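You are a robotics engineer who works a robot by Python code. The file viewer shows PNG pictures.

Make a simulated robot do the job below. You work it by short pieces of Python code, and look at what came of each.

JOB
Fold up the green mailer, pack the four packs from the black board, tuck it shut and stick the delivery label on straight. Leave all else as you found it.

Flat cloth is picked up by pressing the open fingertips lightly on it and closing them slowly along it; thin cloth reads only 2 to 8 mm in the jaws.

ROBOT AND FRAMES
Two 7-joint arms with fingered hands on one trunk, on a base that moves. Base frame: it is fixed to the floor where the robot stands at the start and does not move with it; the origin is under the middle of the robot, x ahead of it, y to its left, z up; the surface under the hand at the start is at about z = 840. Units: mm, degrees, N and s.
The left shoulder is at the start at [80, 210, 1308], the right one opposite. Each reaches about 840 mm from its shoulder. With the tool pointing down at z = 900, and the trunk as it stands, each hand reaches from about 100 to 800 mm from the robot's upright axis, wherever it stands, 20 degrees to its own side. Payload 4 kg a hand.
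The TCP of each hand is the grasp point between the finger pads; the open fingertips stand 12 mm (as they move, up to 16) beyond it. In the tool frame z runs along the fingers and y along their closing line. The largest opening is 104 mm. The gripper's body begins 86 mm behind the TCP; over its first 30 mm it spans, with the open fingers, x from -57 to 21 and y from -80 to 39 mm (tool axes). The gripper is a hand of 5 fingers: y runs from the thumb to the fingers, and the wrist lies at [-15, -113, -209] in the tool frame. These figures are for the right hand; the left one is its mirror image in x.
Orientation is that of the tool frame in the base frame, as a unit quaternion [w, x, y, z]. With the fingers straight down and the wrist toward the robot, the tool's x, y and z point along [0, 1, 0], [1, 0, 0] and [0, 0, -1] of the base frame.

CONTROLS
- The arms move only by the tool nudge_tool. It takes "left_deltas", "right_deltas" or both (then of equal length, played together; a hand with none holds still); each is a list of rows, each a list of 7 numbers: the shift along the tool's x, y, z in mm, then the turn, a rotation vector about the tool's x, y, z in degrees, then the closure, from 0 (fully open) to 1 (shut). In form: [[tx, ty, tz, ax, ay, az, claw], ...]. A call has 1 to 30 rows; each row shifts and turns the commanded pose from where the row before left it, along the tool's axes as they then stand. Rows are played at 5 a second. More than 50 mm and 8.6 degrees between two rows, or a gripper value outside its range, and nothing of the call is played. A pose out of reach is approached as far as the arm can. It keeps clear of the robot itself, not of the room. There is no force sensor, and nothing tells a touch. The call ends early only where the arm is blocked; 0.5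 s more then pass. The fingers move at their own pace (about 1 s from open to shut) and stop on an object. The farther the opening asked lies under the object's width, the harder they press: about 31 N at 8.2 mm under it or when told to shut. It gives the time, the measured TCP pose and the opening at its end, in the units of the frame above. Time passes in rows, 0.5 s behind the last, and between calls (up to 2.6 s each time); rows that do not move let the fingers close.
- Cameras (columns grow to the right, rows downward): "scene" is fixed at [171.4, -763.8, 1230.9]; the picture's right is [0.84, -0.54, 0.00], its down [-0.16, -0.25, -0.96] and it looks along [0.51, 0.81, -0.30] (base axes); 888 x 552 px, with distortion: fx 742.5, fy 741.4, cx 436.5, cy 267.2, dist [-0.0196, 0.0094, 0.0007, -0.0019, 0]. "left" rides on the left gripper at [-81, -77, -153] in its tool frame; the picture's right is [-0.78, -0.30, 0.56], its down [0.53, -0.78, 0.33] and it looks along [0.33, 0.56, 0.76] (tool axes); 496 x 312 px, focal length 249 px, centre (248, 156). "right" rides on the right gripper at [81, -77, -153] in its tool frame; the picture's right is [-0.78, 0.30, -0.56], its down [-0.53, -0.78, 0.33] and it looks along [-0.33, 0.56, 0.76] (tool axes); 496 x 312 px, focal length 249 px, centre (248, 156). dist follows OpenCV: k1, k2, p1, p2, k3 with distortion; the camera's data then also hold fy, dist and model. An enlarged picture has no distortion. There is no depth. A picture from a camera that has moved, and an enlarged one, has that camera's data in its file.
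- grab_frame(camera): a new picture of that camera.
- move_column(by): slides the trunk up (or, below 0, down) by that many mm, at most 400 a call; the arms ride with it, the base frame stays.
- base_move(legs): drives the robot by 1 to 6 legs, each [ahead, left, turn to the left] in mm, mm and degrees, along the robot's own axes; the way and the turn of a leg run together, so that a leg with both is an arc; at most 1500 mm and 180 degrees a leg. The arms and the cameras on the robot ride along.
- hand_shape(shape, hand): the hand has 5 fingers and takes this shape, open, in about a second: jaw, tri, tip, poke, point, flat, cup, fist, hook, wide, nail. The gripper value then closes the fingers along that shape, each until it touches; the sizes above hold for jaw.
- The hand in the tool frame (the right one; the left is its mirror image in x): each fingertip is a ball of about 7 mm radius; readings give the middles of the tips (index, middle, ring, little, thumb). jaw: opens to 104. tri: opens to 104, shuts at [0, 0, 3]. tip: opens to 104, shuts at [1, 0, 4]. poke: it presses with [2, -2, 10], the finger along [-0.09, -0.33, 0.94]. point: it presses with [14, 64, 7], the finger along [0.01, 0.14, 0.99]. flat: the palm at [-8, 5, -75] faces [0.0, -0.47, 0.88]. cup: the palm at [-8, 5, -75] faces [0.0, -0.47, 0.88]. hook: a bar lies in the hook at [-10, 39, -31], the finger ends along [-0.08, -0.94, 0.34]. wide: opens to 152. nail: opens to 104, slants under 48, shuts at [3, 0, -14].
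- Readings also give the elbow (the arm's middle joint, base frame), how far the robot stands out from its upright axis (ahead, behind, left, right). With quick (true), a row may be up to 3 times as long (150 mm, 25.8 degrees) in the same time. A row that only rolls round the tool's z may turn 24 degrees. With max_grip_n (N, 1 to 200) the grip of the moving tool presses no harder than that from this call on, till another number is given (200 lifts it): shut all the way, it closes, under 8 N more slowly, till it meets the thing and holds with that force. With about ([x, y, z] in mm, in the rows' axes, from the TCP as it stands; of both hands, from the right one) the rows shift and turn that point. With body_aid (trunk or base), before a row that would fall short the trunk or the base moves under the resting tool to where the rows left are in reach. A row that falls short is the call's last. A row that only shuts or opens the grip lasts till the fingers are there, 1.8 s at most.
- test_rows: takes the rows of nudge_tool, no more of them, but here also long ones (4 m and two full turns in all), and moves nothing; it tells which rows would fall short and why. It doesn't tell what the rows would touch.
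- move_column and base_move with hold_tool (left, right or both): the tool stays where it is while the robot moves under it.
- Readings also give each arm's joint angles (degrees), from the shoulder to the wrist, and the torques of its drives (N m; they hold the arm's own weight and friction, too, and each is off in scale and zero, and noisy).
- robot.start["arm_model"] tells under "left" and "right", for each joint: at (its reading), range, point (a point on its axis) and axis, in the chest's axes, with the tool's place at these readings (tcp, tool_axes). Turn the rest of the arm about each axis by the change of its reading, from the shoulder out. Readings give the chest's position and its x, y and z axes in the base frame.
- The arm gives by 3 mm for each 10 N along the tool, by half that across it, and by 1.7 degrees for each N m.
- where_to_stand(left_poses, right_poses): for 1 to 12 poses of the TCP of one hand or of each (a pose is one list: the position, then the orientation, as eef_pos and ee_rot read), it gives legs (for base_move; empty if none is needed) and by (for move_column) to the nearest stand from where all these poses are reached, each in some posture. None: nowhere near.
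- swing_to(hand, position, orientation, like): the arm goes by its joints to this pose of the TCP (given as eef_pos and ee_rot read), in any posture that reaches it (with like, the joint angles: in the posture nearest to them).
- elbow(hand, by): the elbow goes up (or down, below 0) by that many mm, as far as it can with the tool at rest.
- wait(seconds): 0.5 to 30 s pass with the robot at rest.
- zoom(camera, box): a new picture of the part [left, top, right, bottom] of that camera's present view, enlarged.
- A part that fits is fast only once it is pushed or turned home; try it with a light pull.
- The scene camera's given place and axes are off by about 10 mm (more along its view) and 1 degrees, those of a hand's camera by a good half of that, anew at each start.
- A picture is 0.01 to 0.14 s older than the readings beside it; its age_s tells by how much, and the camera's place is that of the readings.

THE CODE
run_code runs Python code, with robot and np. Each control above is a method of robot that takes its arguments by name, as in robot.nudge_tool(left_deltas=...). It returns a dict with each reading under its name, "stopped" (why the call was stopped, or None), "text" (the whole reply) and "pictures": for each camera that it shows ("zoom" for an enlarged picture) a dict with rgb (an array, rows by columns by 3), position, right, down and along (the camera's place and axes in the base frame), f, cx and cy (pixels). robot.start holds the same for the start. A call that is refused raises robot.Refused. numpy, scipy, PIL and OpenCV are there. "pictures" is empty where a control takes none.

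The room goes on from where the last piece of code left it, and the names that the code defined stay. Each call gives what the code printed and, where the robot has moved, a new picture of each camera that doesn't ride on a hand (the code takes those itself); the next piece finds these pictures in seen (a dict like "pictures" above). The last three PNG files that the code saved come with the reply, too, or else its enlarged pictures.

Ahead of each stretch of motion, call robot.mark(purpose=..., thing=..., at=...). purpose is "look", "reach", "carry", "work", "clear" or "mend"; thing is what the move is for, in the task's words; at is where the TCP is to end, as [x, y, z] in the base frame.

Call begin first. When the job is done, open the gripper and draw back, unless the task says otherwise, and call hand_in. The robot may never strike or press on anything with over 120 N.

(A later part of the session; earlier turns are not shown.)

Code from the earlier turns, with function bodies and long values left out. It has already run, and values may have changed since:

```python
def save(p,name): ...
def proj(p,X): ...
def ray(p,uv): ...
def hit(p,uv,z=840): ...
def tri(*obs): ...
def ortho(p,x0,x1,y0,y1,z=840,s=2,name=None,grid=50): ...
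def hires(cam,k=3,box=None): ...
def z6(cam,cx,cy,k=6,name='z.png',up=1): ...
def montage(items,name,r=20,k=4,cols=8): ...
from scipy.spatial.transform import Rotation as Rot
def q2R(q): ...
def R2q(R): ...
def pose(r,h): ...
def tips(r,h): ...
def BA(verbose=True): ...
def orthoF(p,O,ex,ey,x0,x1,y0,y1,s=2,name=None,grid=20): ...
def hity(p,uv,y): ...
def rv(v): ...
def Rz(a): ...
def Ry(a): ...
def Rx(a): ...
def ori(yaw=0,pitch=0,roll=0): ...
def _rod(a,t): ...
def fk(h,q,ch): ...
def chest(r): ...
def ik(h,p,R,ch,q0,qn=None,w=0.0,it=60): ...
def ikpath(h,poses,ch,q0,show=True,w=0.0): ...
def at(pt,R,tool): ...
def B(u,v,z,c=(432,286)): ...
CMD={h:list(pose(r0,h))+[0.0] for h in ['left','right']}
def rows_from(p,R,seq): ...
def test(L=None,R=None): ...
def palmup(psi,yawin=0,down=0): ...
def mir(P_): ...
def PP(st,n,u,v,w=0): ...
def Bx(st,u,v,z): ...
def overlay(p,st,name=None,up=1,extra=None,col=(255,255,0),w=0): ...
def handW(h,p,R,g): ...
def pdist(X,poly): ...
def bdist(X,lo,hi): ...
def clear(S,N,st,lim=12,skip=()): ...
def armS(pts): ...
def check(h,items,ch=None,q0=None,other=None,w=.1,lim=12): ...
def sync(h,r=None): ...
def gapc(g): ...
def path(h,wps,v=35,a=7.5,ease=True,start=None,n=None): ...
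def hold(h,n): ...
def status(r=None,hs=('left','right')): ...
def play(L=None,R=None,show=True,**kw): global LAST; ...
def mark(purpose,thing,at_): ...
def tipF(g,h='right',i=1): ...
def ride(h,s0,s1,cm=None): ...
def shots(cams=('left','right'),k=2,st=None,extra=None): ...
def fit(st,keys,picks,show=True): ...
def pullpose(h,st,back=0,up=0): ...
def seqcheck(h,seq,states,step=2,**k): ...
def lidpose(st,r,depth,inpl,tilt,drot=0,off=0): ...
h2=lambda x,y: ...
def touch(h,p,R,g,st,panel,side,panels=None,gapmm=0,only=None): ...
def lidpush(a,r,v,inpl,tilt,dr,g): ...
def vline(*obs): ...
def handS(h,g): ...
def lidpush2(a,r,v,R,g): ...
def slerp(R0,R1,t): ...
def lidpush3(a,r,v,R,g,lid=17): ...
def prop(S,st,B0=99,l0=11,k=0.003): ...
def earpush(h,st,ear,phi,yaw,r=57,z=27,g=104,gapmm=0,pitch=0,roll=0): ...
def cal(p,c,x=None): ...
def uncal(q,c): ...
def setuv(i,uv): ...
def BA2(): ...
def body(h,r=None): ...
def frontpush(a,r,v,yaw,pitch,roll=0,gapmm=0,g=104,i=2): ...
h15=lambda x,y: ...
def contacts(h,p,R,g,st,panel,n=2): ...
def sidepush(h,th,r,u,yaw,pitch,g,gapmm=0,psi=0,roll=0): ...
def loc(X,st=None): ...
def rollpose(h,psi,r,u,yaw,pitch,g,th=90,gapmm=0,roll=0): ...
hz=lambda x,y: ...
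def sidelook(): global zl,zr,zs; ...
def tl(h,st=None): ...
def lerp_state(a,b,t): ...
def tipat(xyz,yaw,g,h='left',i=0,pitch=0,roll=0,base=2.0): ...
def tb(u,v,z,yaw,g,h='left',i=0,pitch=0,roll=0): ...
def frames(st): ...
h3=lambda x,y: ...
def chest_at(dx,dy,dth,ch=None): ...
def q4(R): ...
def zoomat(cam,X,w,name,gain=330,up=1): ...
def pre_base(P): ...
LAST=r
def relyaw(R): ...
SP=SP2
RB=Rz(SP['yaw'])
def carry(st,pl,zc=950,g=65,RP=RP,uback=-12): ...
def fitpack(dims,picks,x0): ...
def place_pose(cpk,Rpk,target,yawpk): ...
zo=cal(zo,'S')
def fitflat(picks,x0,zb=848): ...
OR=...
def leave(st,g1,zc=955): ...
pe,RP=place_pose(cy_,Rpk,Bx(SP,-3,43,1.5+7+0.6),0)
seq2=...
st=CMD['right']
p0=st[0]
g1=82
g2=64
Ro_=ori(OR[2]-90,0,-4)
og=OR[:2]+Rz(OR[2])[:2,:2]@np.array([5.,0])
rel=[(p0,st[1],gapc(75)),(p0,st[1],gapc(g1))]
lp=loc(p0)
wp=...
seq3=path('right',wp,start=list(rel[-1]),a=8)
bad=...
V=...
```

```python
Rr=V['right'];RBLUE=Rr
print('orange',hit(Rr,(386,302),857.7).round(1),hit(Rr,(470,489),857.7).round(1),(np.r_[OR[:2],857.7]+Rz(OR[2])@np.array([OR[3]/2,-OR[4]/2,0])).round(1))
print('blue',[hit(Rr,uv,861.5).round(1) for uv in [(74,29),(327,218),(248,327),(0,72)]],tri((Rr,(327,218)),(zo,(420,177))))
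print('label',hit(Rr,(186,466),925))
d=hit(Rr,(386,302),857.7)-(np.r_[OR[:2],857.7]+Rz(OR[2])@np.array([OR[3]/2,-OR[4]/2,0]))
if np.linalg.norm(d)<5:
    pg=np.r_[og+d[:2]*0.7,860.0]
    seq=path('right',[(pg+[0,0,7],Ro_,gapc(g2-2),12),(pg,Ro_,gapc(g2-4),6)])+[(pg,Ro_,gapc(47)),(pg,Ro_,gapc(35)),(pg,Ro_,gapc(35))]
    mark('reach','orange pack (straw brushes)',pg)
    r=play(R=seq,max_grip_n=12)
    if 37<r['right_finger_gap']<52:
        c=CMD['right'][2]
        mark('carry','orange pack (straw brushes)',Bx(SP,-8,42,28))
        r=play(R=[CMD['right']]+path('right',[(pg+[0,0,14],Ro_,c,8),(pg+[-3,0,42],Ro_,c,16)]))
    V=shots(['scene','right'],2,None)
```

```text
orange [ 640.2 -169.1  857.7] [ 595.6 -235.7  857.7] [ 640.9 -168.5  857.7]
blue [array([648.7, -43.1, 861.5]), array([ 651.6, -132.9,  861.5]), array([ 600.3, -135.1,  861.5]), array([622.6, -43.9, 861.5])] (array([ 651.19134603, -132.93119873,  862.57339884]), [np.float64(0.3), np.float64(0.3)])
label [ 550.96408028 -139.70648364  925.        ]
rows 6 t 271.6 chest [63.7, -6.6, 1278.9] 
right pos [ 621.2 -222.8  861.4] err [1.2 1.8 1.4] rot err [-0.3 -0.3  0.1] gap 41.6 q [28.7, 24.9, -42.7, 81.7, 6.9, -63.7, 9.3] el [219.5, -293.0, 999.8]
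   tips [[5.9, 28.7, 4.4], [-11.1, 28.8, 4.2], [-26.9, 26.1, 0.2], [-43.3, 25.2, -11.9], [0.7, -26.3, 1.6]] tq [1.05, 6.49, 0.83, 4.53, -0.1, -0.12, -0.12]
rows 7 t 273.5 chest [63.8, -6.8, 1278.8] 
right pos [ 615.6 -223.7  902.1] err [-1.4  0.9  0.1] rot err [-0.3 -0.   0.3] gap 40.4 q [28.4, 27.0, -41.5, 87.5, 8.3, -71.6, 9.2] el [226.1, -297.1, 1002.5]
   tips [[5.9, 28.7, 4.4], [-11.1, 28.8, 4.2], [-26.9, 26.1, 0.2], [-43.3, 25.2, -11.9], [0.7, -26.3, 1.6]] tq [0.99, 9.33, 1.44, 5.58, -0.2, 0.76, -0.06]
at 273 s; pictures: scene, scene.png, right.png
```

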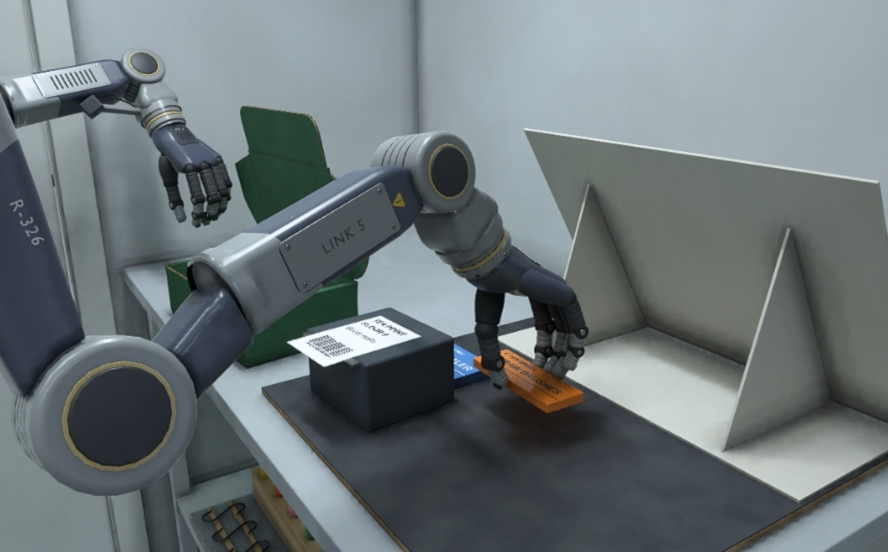

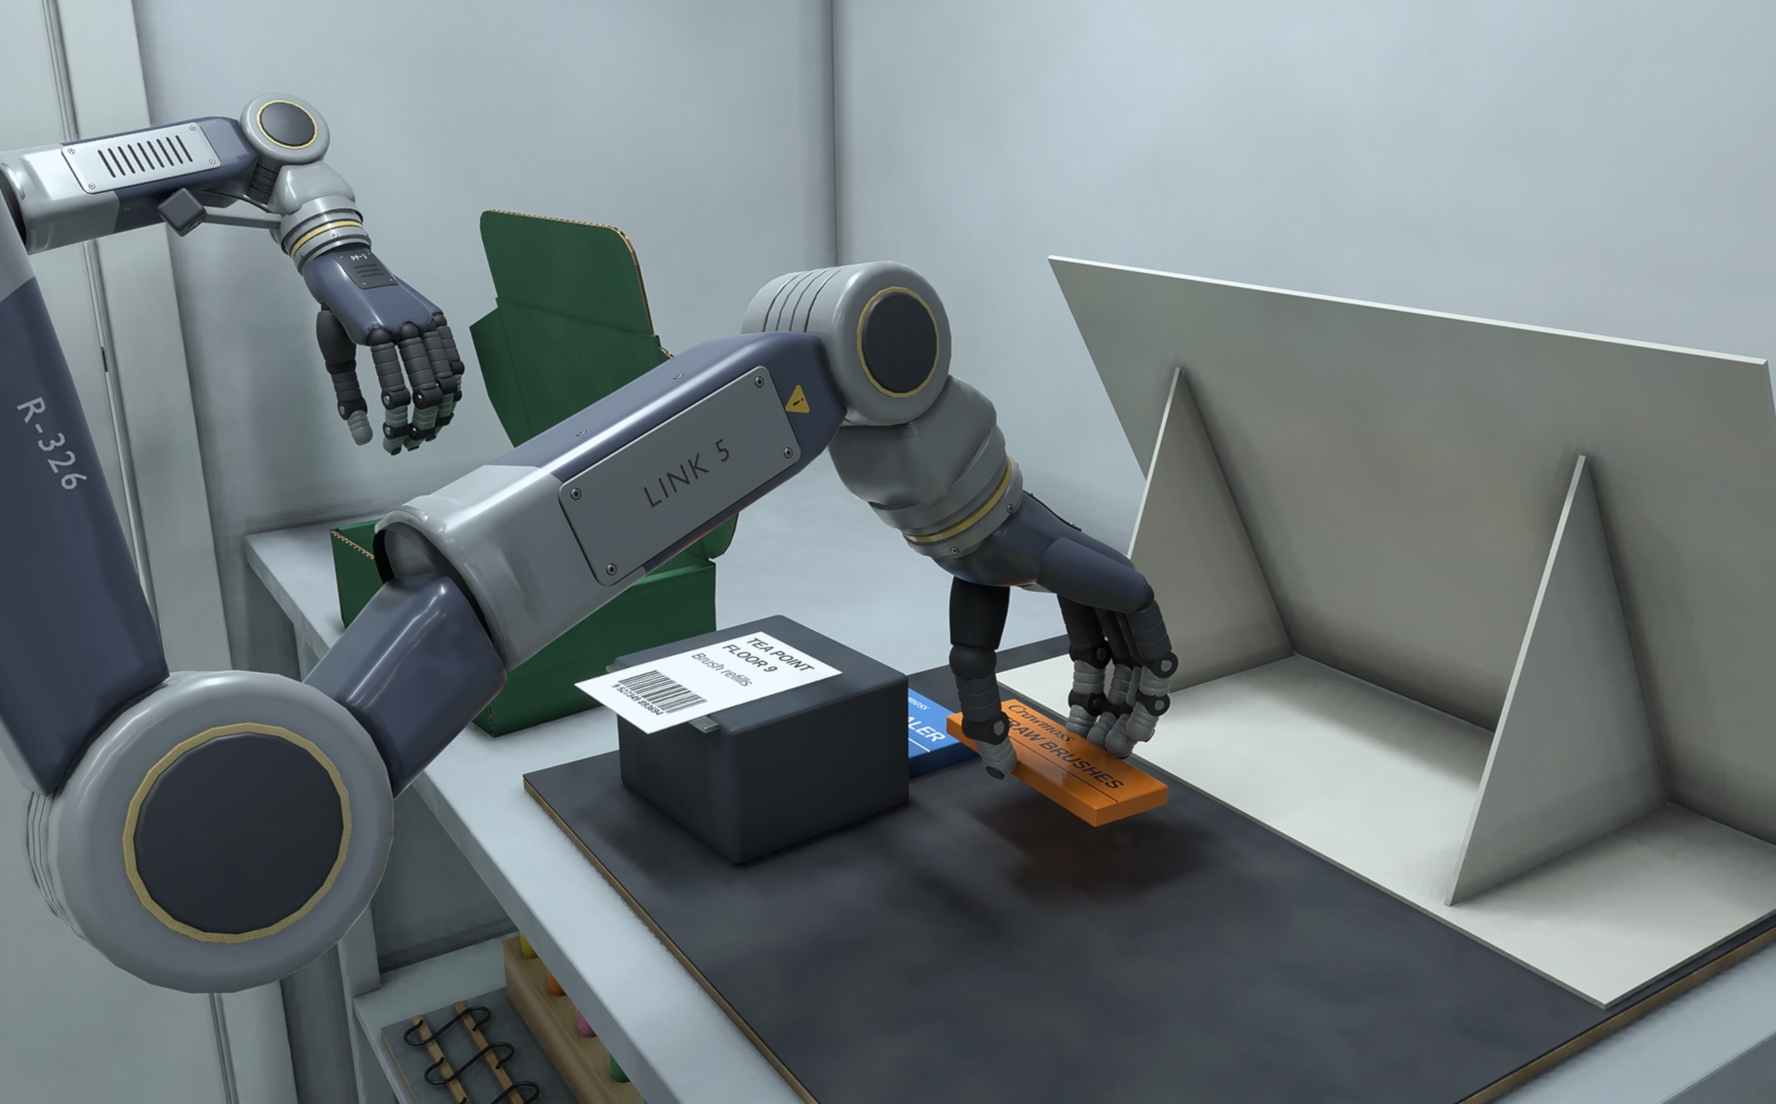

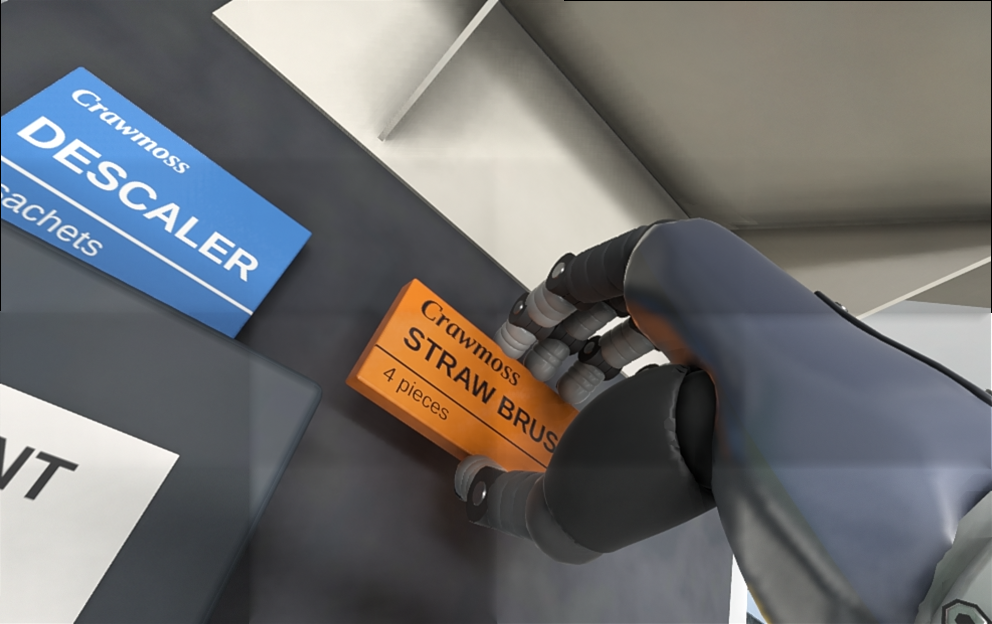

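```python
S,Rr,L_=V['scene'],V['right'],None
co,Rpk=fitpack((120,45,10),[((-1,-1,1),S,(947,715)),((-1,1,1),S,(1004,700)),((1,1,1),S,(1168,787)),((1,-1,1),S,(1096,810)),((1,-1,-1),S,(1096,826)),((1,1,-1),S,(1167,804)),((-1,1,1),Rr,(414,278)),((-1,-1,1),Rr,(355,376)),((-1,-1,-1),Rr,(345,382))],[617,-229,895,0,0,-88])
p,R=pose(LAST,'right');print('in hand',(R.T@(co-p)).round(1),'world off',(co-p).round(1))
L_=shots(['left'],2,SP)['left']
print('yellow',[loc(hit(L_,uv,857)).round(1) for uv in [(473,198),(610,123)]],'white',[loc(hit(L_,uv,855)).round(1) for uv in [(474,105),(578,49),(594,104),(480,166)]])
pe,RP=place_pose(co,Rpk,Bx(SP,-3,43,1.5+14.5+5+0.8),0)
print(pe,loc(pe),Rot.from_matrix(RP@(RB@ori(90)).T).as_rotvec(degrees=True))
st=CMD['right'];p0=st[0];c=st[2];zc=960;lp=loc(pe)
a=Bx(SP,lp[0]-14,-125,zc-841.5);b=Bx(SP,lp[0]-5,lp[1]-10,zc-841.5-14)
seq2=path('right',[(np.array([598,-212,945.]),ori(12,0,-5),c,26),(np.array([545,-150,zc]),ori(42,0,-6),c,42),(np.array([496,-40,zc]),ori(76,0,-7),c,42),(a,RB@ori(86,0,-8),c,44),(b,RP,c,38),(pe+[0,0,22],RP,c,25),(pe,RP,c,9)],a=8)
o=seqcheck('right',seq2,SP,step=2,w=.0001,lim=16,other=body('left'))
def packclear(seq,cpk,Rpk,dims,lim=14):
    p,R=pose(LAST,'right');g=np.array([[a_,b_,-1] for a_ in np.linspace(-1,1,7) for b_ in (-1,0,1)])*np.array(dims)/2
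    X=(g@Rpk.T+cpk-p)@R
    for i,(p_,R_,c_) in enumerate(seq):
        W=X@R_.T+p_;cl=clear(np.c_[W,np.zeros(len(W))],['th_pack']*len(W),SP,lim)
        if cl: print(i,cl)
packclear(seq2,co,Rpk,(120,45,10))
```

```text
pack [ 618.7 -228.2  893.6   -2.6    1.3  -89.3] res [1.6 4.7 0.6 1.2 0.7 0.7 1.3 1.2 2.3]
in hand [-4.   2.9  8.8] world off [ 3.1 -4.5 -8.5]
yellow [array([53.7,  4.6, 15.5]), array([-61.9,   4. ,  15.5])] white [array([ 44.3, -96.4,  13.5]), array([-54.1, -84.6,  13.5]), array([-54.6, -22.3,  13.5]), array([ 45.3, -25.4,  13.5])]
[478.9383638  231.24744472 871.51514424] [-7.73049256 39.54588076 30.01514424] [ 3.30624207 -5.26223198  1.54284247]
0        [ 28  28 -41  89  10 -73   7]  el [ 231 -297 1006] wr [ 501 -230 1122] [] other upper-upper 437
2        [ 30  28 -41  95  16 -79  -2]  el [ 232 -302 1008] wr [ 484 -233 1156] [] other upper-upper 439
4        [ 32  27 -42 101  25 -82 -15]  el [ 222 -301 1004] wr [ 465 -231 1167] [] other upper-upper 438
6        [ 32  26 -45 103  32 -85 -27]  el [ 219 -299 1002] wr [ 455 -217 1170] [] other cam-upper 435
8        [ 29  26 -47 103  39 -86 -36]  el [ 225 -297 1004] wr [ 452 -191 1170] [] other idx-idx 392
10       [ 22  30 -49 100  45 -86 -42]  el [ 250 -292 1012] wr [ 459 -144 1169] [] other idx-idx 329
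12       [  7  38 -50  90  51 -81 -44]  el [ 300 -266 1035] wr [ 474  -61 1169] [] other idx-idx 241
14       [ -8  45 -49  78  54 -74 -42]  el [ 335 -216 1058] wr [ 481   24 1165] [] other ring-idx 152
16       [-21  51 -47  63  57 -67 -43]  el [ 350 -165 1080] wr [ 487   92 1153] ['T:fore 13'] other ring-idx 81
18       [-25  50 -46  55  58 -61 -48]  el [ 342 -151 1076] wr [ 491  108 1112] ['T:fore 6'] other ring-idx 77
20       [-26  49 -45  50  58 -57 -52]  el [ 335 -147 1070] wr [ 491  109 1082] ['lid:fore 16', 'T:fore 10'] other mid-idx 86
22       [-27  48 -44  49  58 -57 -53]  el [ 332 -146 1069] wr [ 491  109 1076] ['lid:fore 15', 'T:fore 11'] other mid-idx 88
0 ['disp:th_pack 10']
1 ['disp:th_pack 0']
2 ['disp:th_pack 10']
at 273 s; pictures: left.png
```

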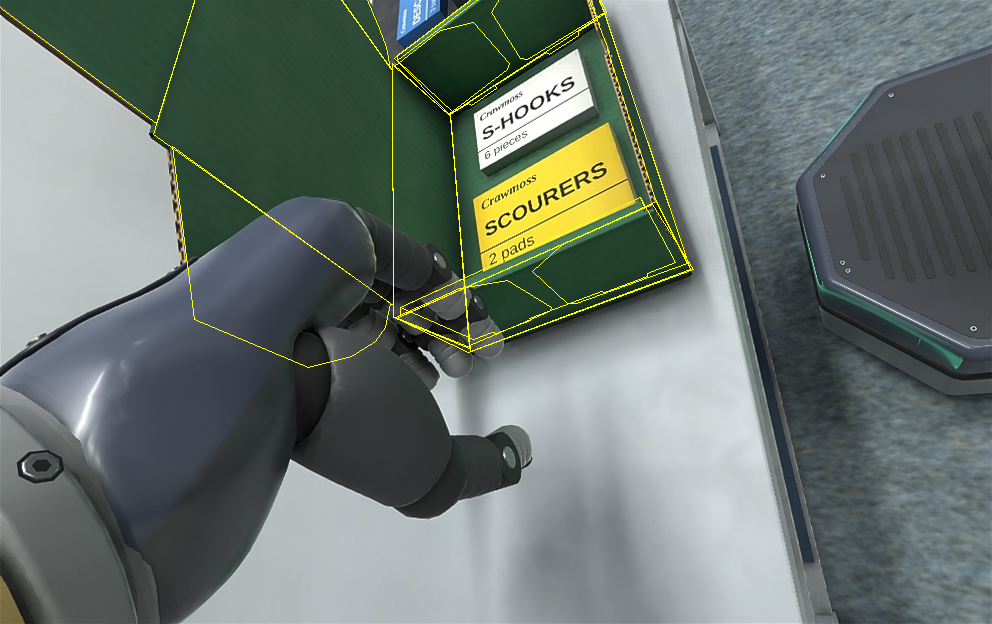

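```python
co,Rpk=fitpack((120,45,10),[((-1,-1,1),S,(947,715)),((1,1,1),S,(1168,787)),((1,-1,1),S,(1096,810)),((1,-1,-1),S,(1096,826)),((1,1,-1),S,(1167,804)),((-1,1,1),Rr,(414,278)),((-1,-1,1),Rr,(355,376)),((-1,-1,-1),Rr,(345,382))],[617,-229,895,0,0,-88])
pe,RP=place_pose(co,Rpk,Bx(SP,-5,42,1.5+14.5+5+1.2),0)
RP=RB@Ry(-1.0)@RB.T@RP
print(pe,loc(pe),Rot.from_matrix(RP@(RB@ori(90)).T).as_rotvec(degrees=True));lp=loc(pe)
a=Bx(SP,lp[0]-14,-125,zc-841.5);b=Bx(SP,lp[0]-5,lp[1]-10,zc-841.5-14)
seq2=path('right',[(np.array([615,-226,932.]),ori(5,0,-4),c,18),(np.array([600,-212,954.]),ori(14,0,-5),c,26),(np.array([545,-150,zc]),ori(42,0,-6),c,42),(np.array([496,-40,zc]),ori(76,0,-7),c,42),(a,RB@ori(86,0,-10),c,44),(b,RB@Ry(-3.0)@RB.T@RP,c,38),(pe+[0,0,22],RB@Ry(-1.5)@RB.T@RP,c,25),(pe,RP,c,9)],a=8)
o=seqcheck('right',seq2[12:],SP,step=2,w=.0001,lim=16)
packclear(seq2,co,Rpk,(120,45,10))
```

```text
pack [ 6.190e+02 -2.291e+02  8.937e+02 -1.700e+00  7.000e-01 -9.060e+01] res [0.2 0.9 0.9 1.1 0.8 0.6 0.2 1. ]
[476.32976636 229.69030722 871.9354491 ] [-10.50359735  38.30517631  30.4354491 ] [ 2.44590089 -5.75521155  2.85449817]
0        [ 17  35 -55  97  49 -82 -42]  el [ 278 -291 1026] wr [ 462 -101 1169] [] 
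2        [  2  42 -54  87  52 -76 -42]  el [ 321 -251 1048] wr [ 467  -17 1168] [] 
4        [-14  49 -52  72  54 -68 -41]  el [ 349 -193 1073] wr [ 472   67 1160] [] 
6        [-21  52 -51  62  56 -63 -43]  el [ 351 -163 1082] wr [ 477  104 1142] [] 
8        [-24  50 -49  53  58 -58 -49]  el [ 341 -153 1075] wr [ 485  110 1095] ['T:fore 14'] 
10       [-26  49 -48  50  59 -57 -52]  el [ 338 -149 1073] wr [ 489  111 1079] ['T:fore 13'] 
11       [-26  49 -47  50  59 -57 -52]  el [ 337 -148 1072] wr [ 489  111 1078] ['T:fore 12'] 
2 ['disp:th_pack 8']
18 ['F:th_pack 14']
21 ['F:th_pack 14']
22 ['F:th_pack 14']
23 ['F:th_pack 13']
at 273 s; pictures: none, as the robot has not moved
```

```python
mark('carry','orange pack (straw brushes)',pe)
r=play(R=seq2)
V=shots(['left','right'],2,None)
```

```text
rows 24 t 278.7 chest [64.3, -6.5, 1278.8] 
right pos [475.9 230.4 871.5] err [-0.4  0.7 -0.4] rot err [ 0.3 -0.2 -0. ] gap 39.5 q [-24.9, 49.5, -50.3, 50.5, 60.5, -55.8, -51.2] el [339.4, -152.8, 1074.4]
   tips [[6.3, 28.4, 4.1], [-10.4, 27.5, 4.3], [-29.0, 22.5, 1.2], [-43.3, 25.2, -11.9], [0.8, -25.4, 2.9]] tq [1.15, 12.95, 2.42, 5.23, 0.39, 0.59, 0.01]
at 279 s; pictures: scene, left.png, right.png
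```

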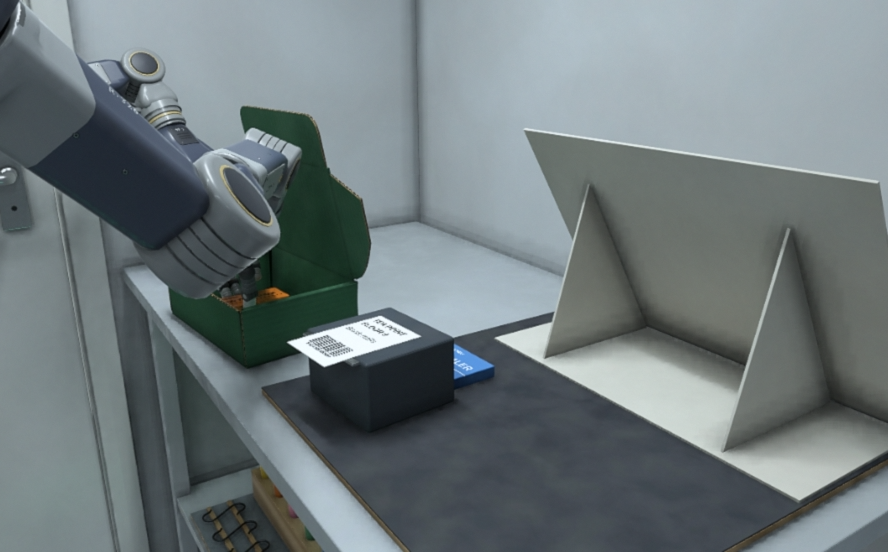

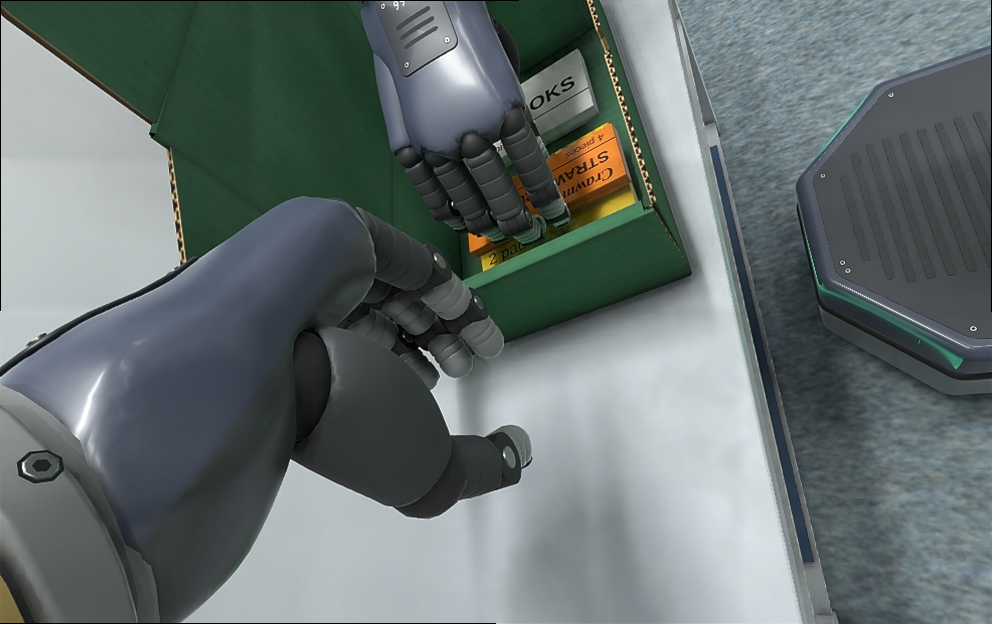

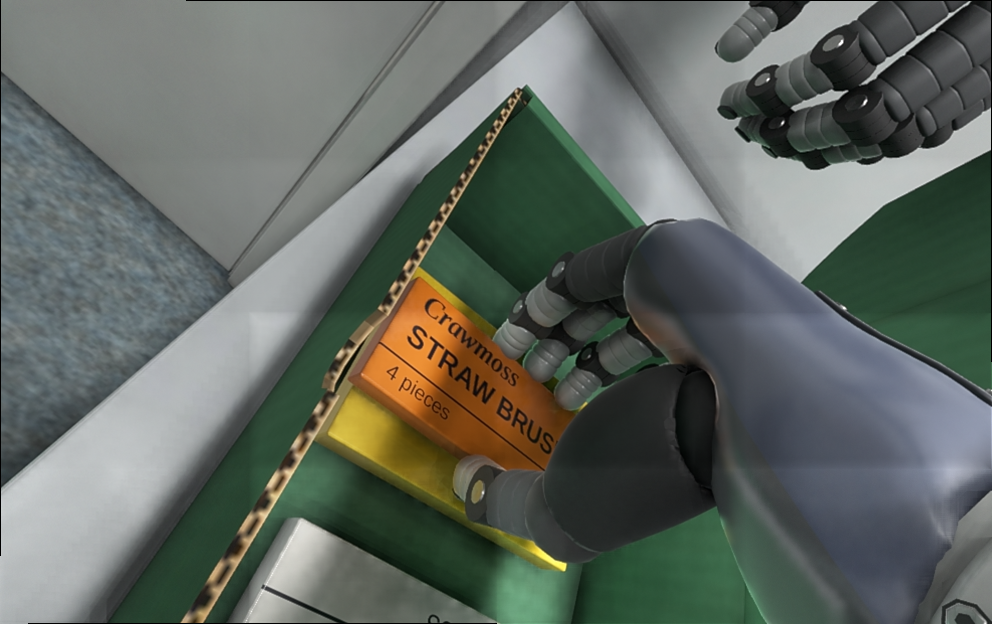

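```python
st=CMD['right'];p0=st[0]+[0,0,-0.8];g1=54;g2=104
BLc=np.array([620.2,-89.0]);Rb_=ori(91.85,0,-4);bg=BLc+[2,0]
rel=[(p0,st[1],gapc(45)),(p0,st[1],gapc(g1))]
lp=loc(p0)
wp=[(p0+[0,0,12],st[1],gapc(g1),10),(Bx(SP,lp[0]-4,lp[1]-14,94),RB@ori(90,0,-9),gapc(g1),32),(Bx(SP,lp[0]-8,-110,112),RB@ori(88,0,-9),gapc(70),44),(np.array([515,-50,958.]),ori(93,0,-7),gapc(90),44),(np.array([600,-92,952.]),ori(92,0,-5),gapc(g2),40),(np.r_[bg+[1,0],925],Rb_,gapc(g2),26),(np.r_[bg,888],Rb_,gapc(g2),20)]
seq3=path('right',wp,start=list(rel[-1]),a=8)
o=seqcheck('right',seq3+[(np.r_[bg,860],Rb_,gapc(g2))],SP,step=1,w=.0001,lim=14)
```

```text
0        [-25  50 -49  50  60 -56 -52]  el [ 340 -150 1075] wr [ 489  111 1079] ['T:fore 12'] 
1        [-25  50 -49  51  60 -58 -51]  el [ 341 -150 1075] wr [ 489  111 1086] ['T:fore 11'] 
2        [-24  50 -49  56  56 -61 -46]  el [ 344 -155 1076] wr [ 482  109 1112] ['T:fore 13'] 
3        [-21  50 -49  64  51 -65 -39]  el [ 346 -164 1076] wr [ 470  102 1143] [] 
4        [-18  48 -49  70  50 -68 -39]  el [ 342 -181 1069] wr [ 469   79 1152] [] 
5        [-10  44 -49  77  50 -72 -41]  el [ 331 -209 1055] wr [ 472   36 1158] [] 
6        [ -3  40 -48  84  50 -77 -44]  el [ 315 -236 1042] wr [ 475  -11 1161] [] 
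7        [  4  37 -47  88  51 -81 -48]  el [ 300 -255 1032] wr [ 480  -53 1163] [] 
8        [ 10  35 -46  91  52 -86 -53]  el [ 286 -271 1026] wr [ 487  -97 1165] [] 
9        [ 15  34 -44  91  54 -89 -58]  el [ 277 -283 1024] wr [ 498 -137 1167] [] 
10       [ 18  35 -42  89  56 -92 -62]  el [ 278 -291 1026] wr [ 512 -166 1167] [] 
11       [ 18  40 -39  81  59 -92 -66]  el [ 295 -296 1038] wr [ 544 -188 1166] [] 
12       [ 16  45 -37  70  61 -91 -71]  el [ 320 -297 1058] wr [ 585 -203 1164] [] 
13       [ 13  49 -35  61  62 -89 -74]  el [ 337 -291 1071] wr [ 612 -205 1156] [] 
14       [ 11  51 -35  54  62 -86 -78]  el [ 344 -283 1076] wr [ 627 -202 1136] [] 
15       [ 10  49 -34  52  61 -84 -80]  el [ 340 -280 1072] wr [ 627 -202 1118] [] 
16       [ 10  49 -34  50  60 -83 -81]  el [ 338 -278 1068] wr [ 627 -202 1104] [] 
17       [  9  48 -33  50  60 -82 -82]  el [ 336 -276 1066] wr [ 626 -202 1098] [] 
18       [  8  47 -32  46  60 -79 -86]  el [ 334 -271 1062] wr [ 626 -202 1070] ['table:idx_tip 9', 'board:idx_tip 0']
at 279 s; pictures: none, as the robot has not moved
```

```python
mark('clear','orange pack (straw brushes)',seq3[4][0])
r=play(R=rel+seq3[:5],show=False)
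mark('reach','blue pack (descaler)',np.r_[bg,860])
r=play(R=seq3[5:])
V=shots(['scene','left','right'],2,None)
```

```text
rows 13 t 284.3 chest [63.4, -8.8, 1277.9] 
right pos [621.8 -88.5 887.7] err [-0.4  0.5 -0.3] rot err [ 0.  -0.1  0.1] gap 98.8 q [14.1, 50.4, -45.6, 50.9, 68.8, -78.5, -79.9] el [337.4, -300.9, 1077.2]
   tips [[6.0, 57.8, 3.2], [-10.7, 59.2, 3.6], [-27.8, 60.1, 0.2], [-41.6, 55.2, -17.5], [-0.7, -58.9, 2.3]] tq [1.0, 13.24, 2.5, 5.07, 0.84, 0.14, -0.02]
at 284 s; pictures: scene, scene.png, left.png, right.png
```

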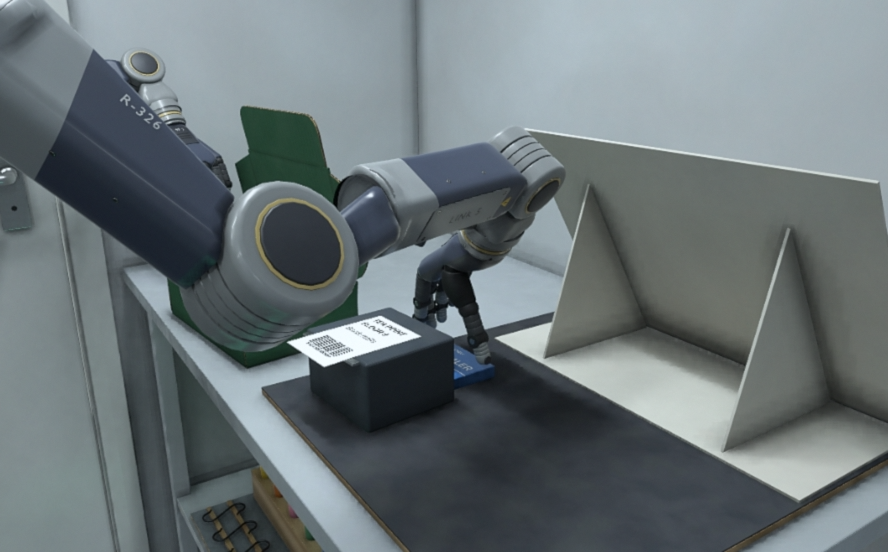

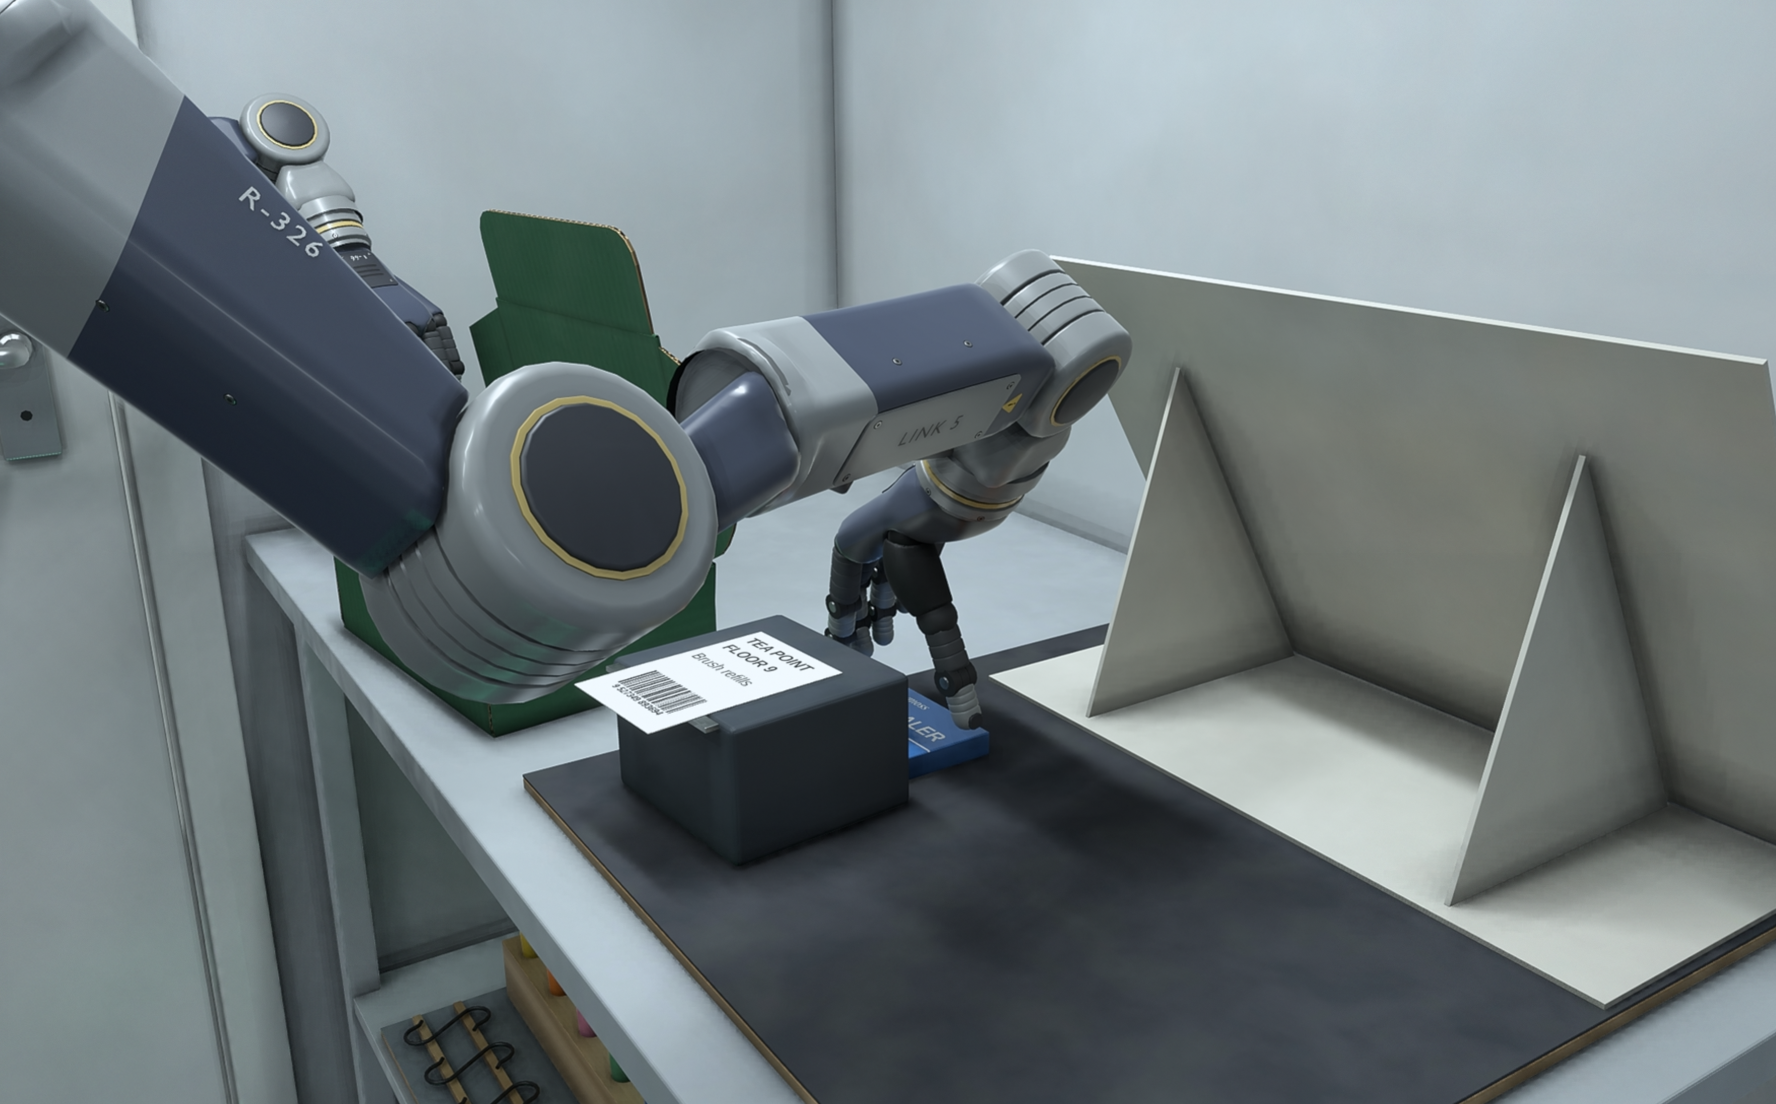

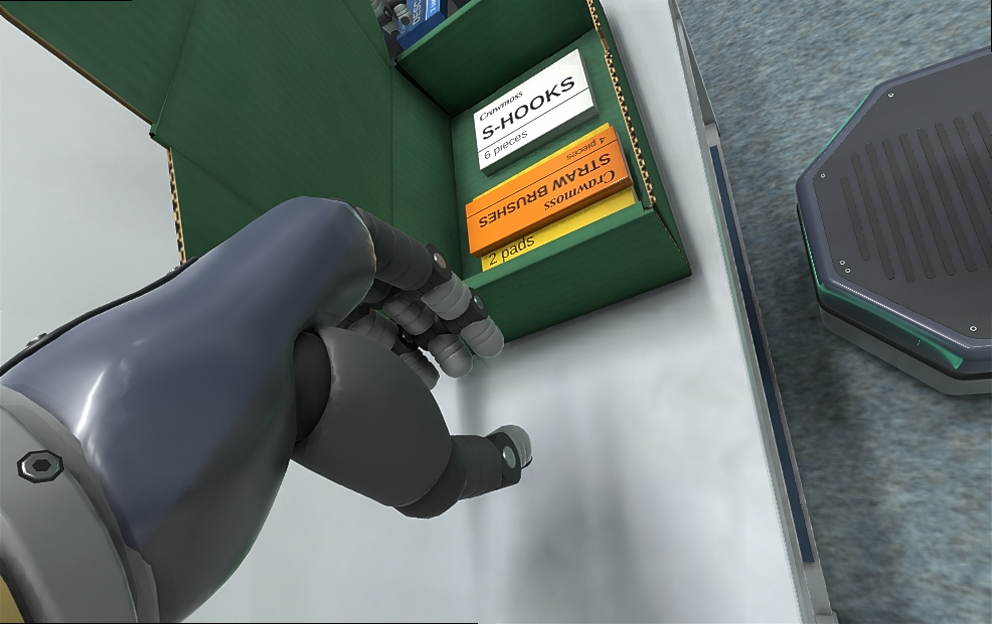

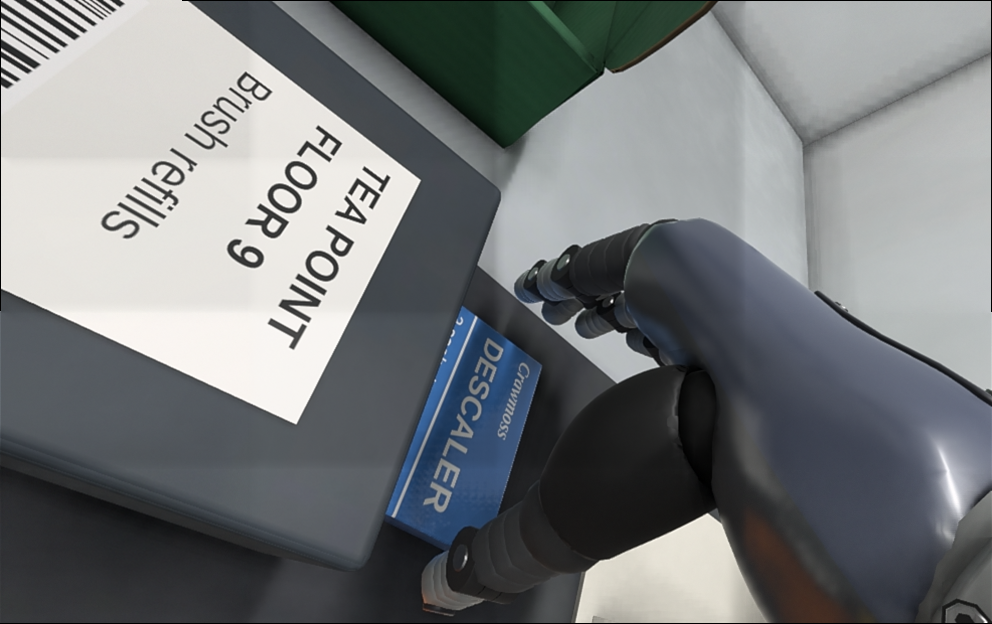

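```python
Rr=V['right'];RLAB1=Rr
e=[hit(Rr,uv,862.2) for uv in [(542,365),(464,306),(386,516),(436,541)]];print(np.round(e,1))
ym=(np.interp(622,[e[1][0],e[0][0]],[e[1][1],e[0][1]])+np.interp(622,[e[2][0],e[3][0]],[e[2][1],e[3][1]]))/2;print(ym)
if abs(ym+89)<4:
    pg=np.array([622.2,ym,860.8])
    seq=path('right',[(pg+[0,0,8],Rb_,0,12),(pg,Rb_,0,6)])+[(pg,Rb_,gapc(92)),(pg,Rb_,gapc(80)),(pg,Rb_,gapc(80))]
    mark('reach','blue pack (descaler)',pg)
    r=play(R=seq,max_grip_n=12)
    if 80<r['right_finger_gap']<97:
        c=CMD['right'][2]
        mark('carry','blue pack (descaler)',Bx(SP,-8,-45,28))
        r=play(R=[CMD['right']]+path('right',[(pg+[1,0,14],Rb_,c,8),(pg+[5,0,45],Rb_,c,16)]))
    V=shots(['scene','right'],2,None)
```

```text
[[ 647.7  -43.1  862.2]
 [ 597.9  -44.5  862.2]
 [ 605.9 -135.5  862.2]
 [ 628.1 -134.8  862.2]]
-89.41484986435326
rows 6 t 287.7 chest [63.5, -8.7, 1277.9] 
right pos [622.8 -90.  860.8] err [ 0.6 -0.6  0. ] rot err [ 0.  -0.1  0.1] gap 84.9 q [12.9, 49.3, -45.2, 46.8, 68.7, -75.8, -83.5] el [335.7, -297.3, 1071.0]
   tips [[6.0, 50.2, 4.3], [-11.4, 49.7, 4.1], [-26.9, 49.7, -0.1], [-43.2, 45.6, -14.2], [0.0, -50.7, 2.7]] tq [1.26, 13.39, 2.51, 5.33, 0.88, 0.03, -0.08]
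rows 7 t 289.4 chest [63.6, -8.8, 1278.2] 
right pos [626.6 -88.4 906.3] err [-0.6  1.   0.5] rot err [ 0.  -0.1  0.2] gap 84.8 q [14.3, 52.5, -46.3, 51.5, 70.1, -79.7, -78.3] el [343.3, -304.3, 1083.3]
   tips [[6.0, 50.2, 4.3], [-11.4, 49.7, 4.1], [-27.1, 51.2, 0.6], [-43.2, 45.6, -14.2], [0.0, -50.7, 2.7]] tq [0.74, 13.88, 2.84, 4.73, 0.86, 0.15, -0.01]
at 289 s; pictures: scene, scene.png, right.png
```

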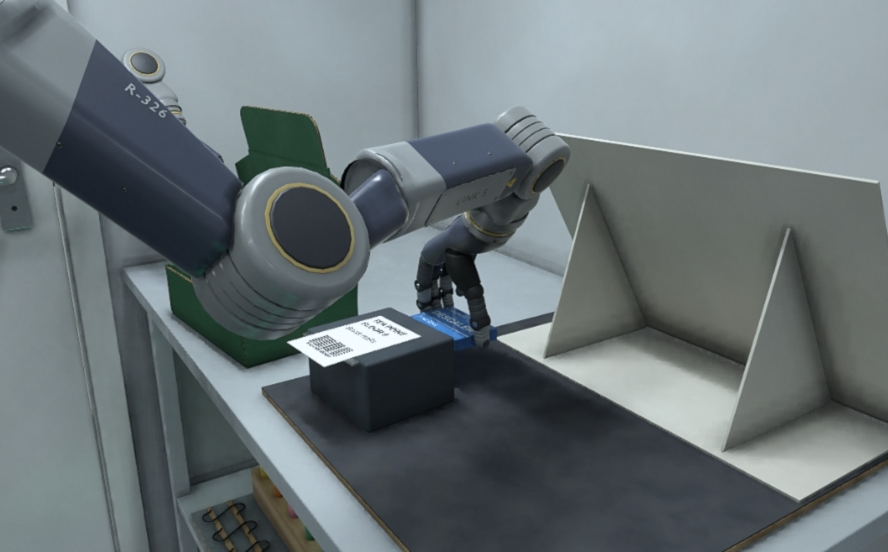

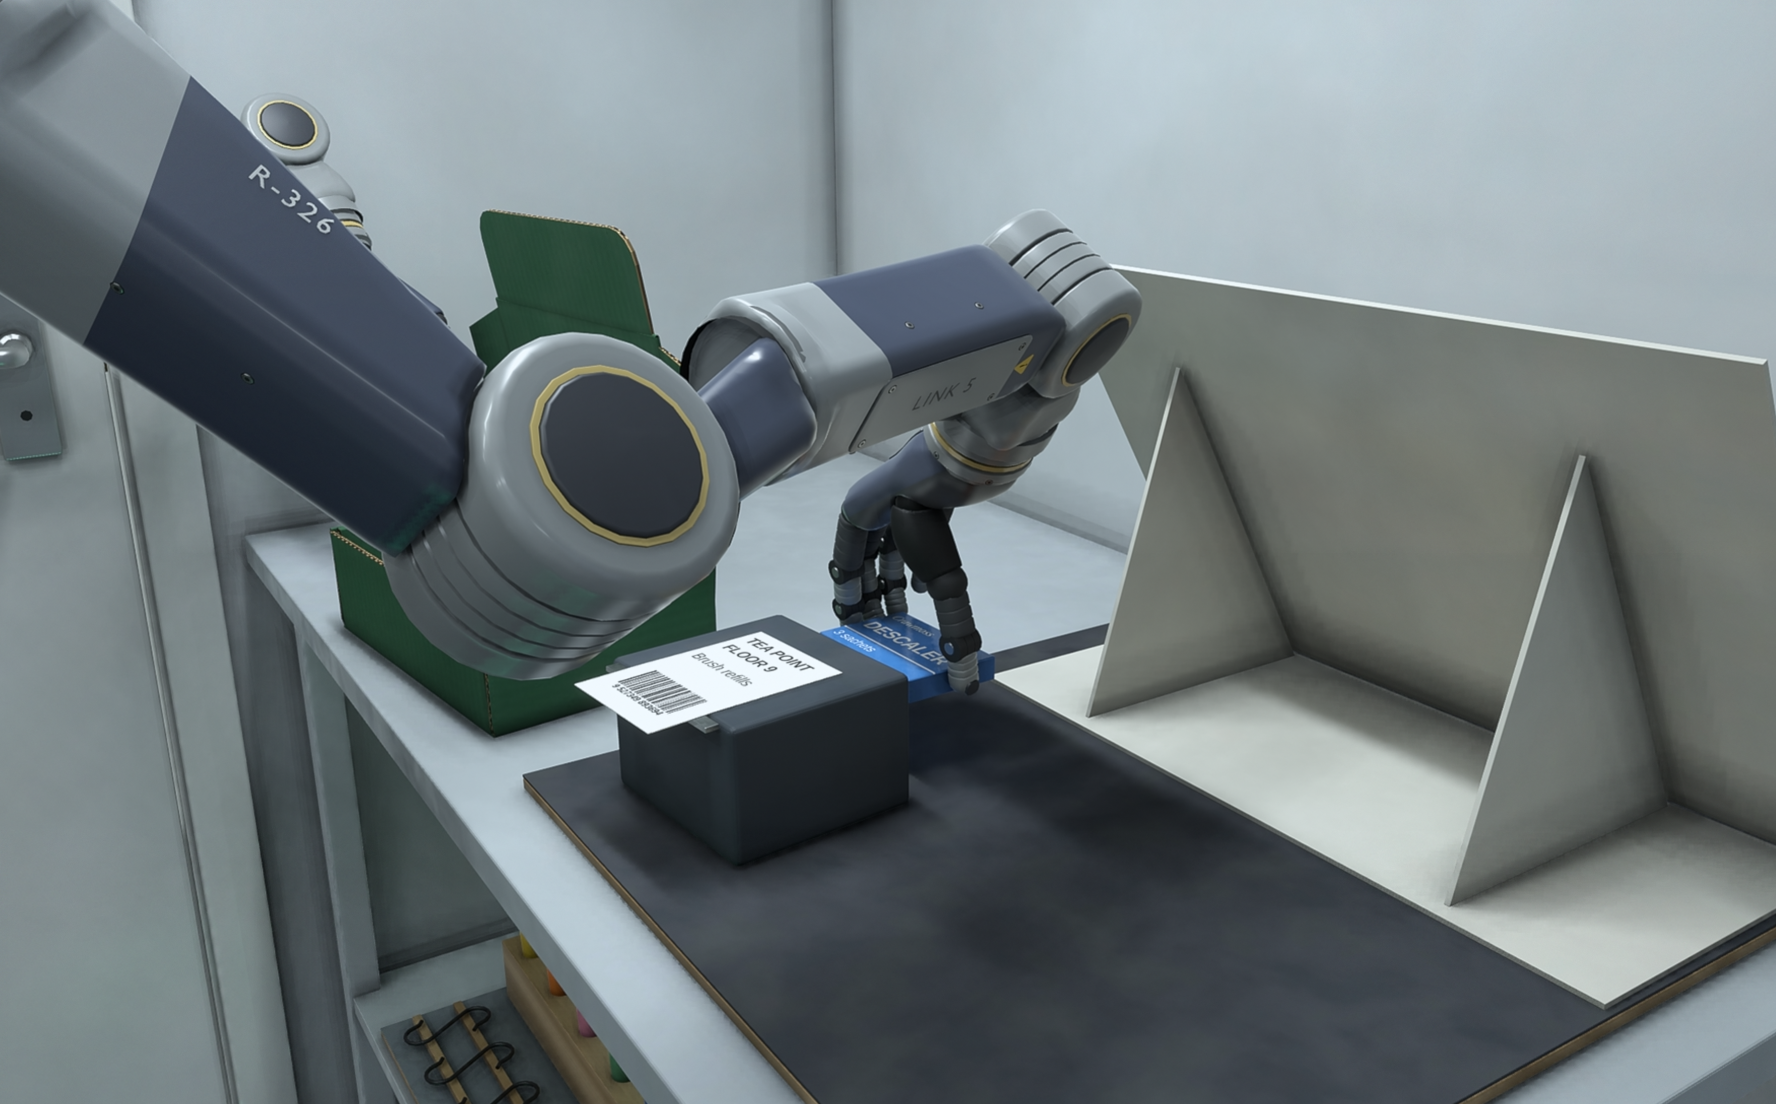

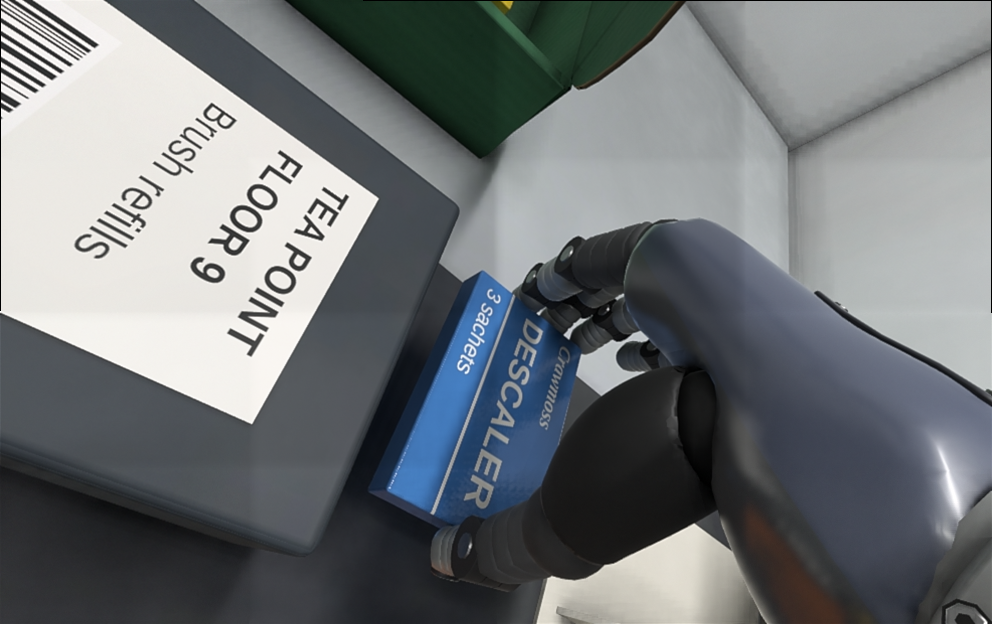

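```python
S,Rr=V['scene'],V['right']
cb,Rpk=fitpack((60,90,14),[((-1,1,1),Rr,(483,270)),((-1,-1,1),Rr,(387,490)),((-1,-1,-1),Rr,(368,490)),((-1,1,-1),Rr,(465,282)),((1,1,1),Rr,(581,349)),((1,-1,1),S,(994,656)),((1,-1,-1),S,(994,679))],[625,-89,900,0,0,2])
p,R=pose(LAST,'right');print('in hand',(R.T@(cb-p)).round(1),'world off',(cb-p).round(1))
L_=V['left'] if 'left' in V else shots(['left'],2,None)['left']
print('orange',[loc(hit(L_,uv,867.5)).round(1) for uv in [(465,205),(610,124),(630,177),(470,251)]])
pe,RP=place_pose(cb,Rpk,Bx(SP,-12,-45,1.5+12+7+1.5),0)
print(pe,loc(pe),Rot.from_matrix(RP@(RB@ori(90)).T).as_rotvec(degrees=True));lp=loc(pe)
st=CMD['right'];p0=st[0];c=st[2];zc=958
a=Bx(SP,lp[0]-10,-150,zc-841.5);b=Bx(SP,lp[0]-4,lp[1]-4,zc-841.5-14)
seq2=path('right',[(np.array([624,-91,940.]),Rb_,c,18),(np.array([590,-92,zc]),ori(93,0,-5),c,30),(np.array([510,-50,zc]),ori(95,0,-8),c,42),(a,RB@ori(90,0,-9),c,44),(b,RB@Ry(-3.0)@RB.T@RP,c,36),(pe+[0,0,22],RB@Ry(-1.0)@RB.T@RP,c,25),(pe,RP,c,9)],a=8)
o=seqcheck('right',seq2,SP,step=1,w=.0001,lim=15)
packclear(seq2,cb,Rpk,(60,90,14))
```

```text
pack [ 6.241e+02 -8.890e+01  9.007e+02 -5.000e-01  4.000e-01  1.800e+00] res [0.5 0.7 0.2 1.1 0.7 0.7 0.6]
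in hand [ 2.9 -0.4  5.4] world off [-2.5 -0.5 -5.6]
orange [array([53.9, 17.3, 26. ]), array([-64.4,  15. ,  26. ]), array([-66.9,  62.2,  26. ]), array([53.2, 59.9, 26. ])]
[487.02195815 147.43419075 869.12946767] [ -9.52473641 -44.63717411  27.62946767] [ 1.09817234 -4.40653508  0.28432984]
0        [ 14  53 -45  51  70 -81 -78]  el [ 349 -302 1088] wr [ 631 -203 1122] [] 
1        [ 14  54 -44  53  69 -82 -76]  el [ 350 -303 1089] wr [ 630 -204 1136] [] 
2        [ 14  54 -43  56  69 -85 -74]  el [ 350 -305 1090] wr [ 627 -205 1152] [] 
3        [ 18  50 -44  66  67 -88 -71]  el [ 333 -314 1075] wr [ 598 -206 1167] [] 
4        [ 21  44 -45  78  64 -90 -67]  el [ 306 -316 1053] wr [ 557 -197 1168] [] 
5        [ 22  38 -47  88  60 -90 -63]  el [ 281 -308 1033] wr [ 514 -174 1167] [] 
6        [ 18  36 -48  91  57 -88 -59]  el [ 280 -297 1028] wr [ 497 -142 1167] [] 
7        [ 11  37 -49  90  55 -85 -54]  el [ 292 -279 1031] wr [ 487  -96 1167] [] 
8        [  4  39 -49  87  53 -81 -50]  el [ 307 -260 1037] wr [ 484  -54 1166] [] 
9        [ -3  42 -48  82  53 -77 -46]  el [ 322 -236 1046] wr [ 483  -10 1162] [] 
10       [ -9  44 -47  76  52 -74 -45]  el [ 330 -215 1053] wr [ 484   22 1156] [] 
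11       [-11  44 -47  73  52 -72 -46]  el [ 328 -210 1052] wr [ 488   29 1142] [] 
12       [-12  42 -46  69  53 -69 -49]  el [ 322 -206 1047] wr [ 494   32 1113] [] 
13       [-13  41 -46  66  53 -67 -51]  el [ 318 -204 1044] wr [ 497   32 1095] [] 
14       [-13  41 -45  64  53 -66 -53]  el [ 315 -202 1042] wr [ 499   32 1083] [] 
15       [-14  41 -44  63  53 -66 -54]  el [ 314 -201 1041] wr [ 500   33 1078] [] 
16       [-14  40 -44  63  53 -66 -54]  el [ 313 -200 1040] wr [ 500   33 1078] [] 
0 ['disp:th_pack 10']
1 ['disp:th_pack 9']
2 ['disp:th_pack 8']
16 ['base:th_pack 13']
at 289 s; pictures: left.png
```

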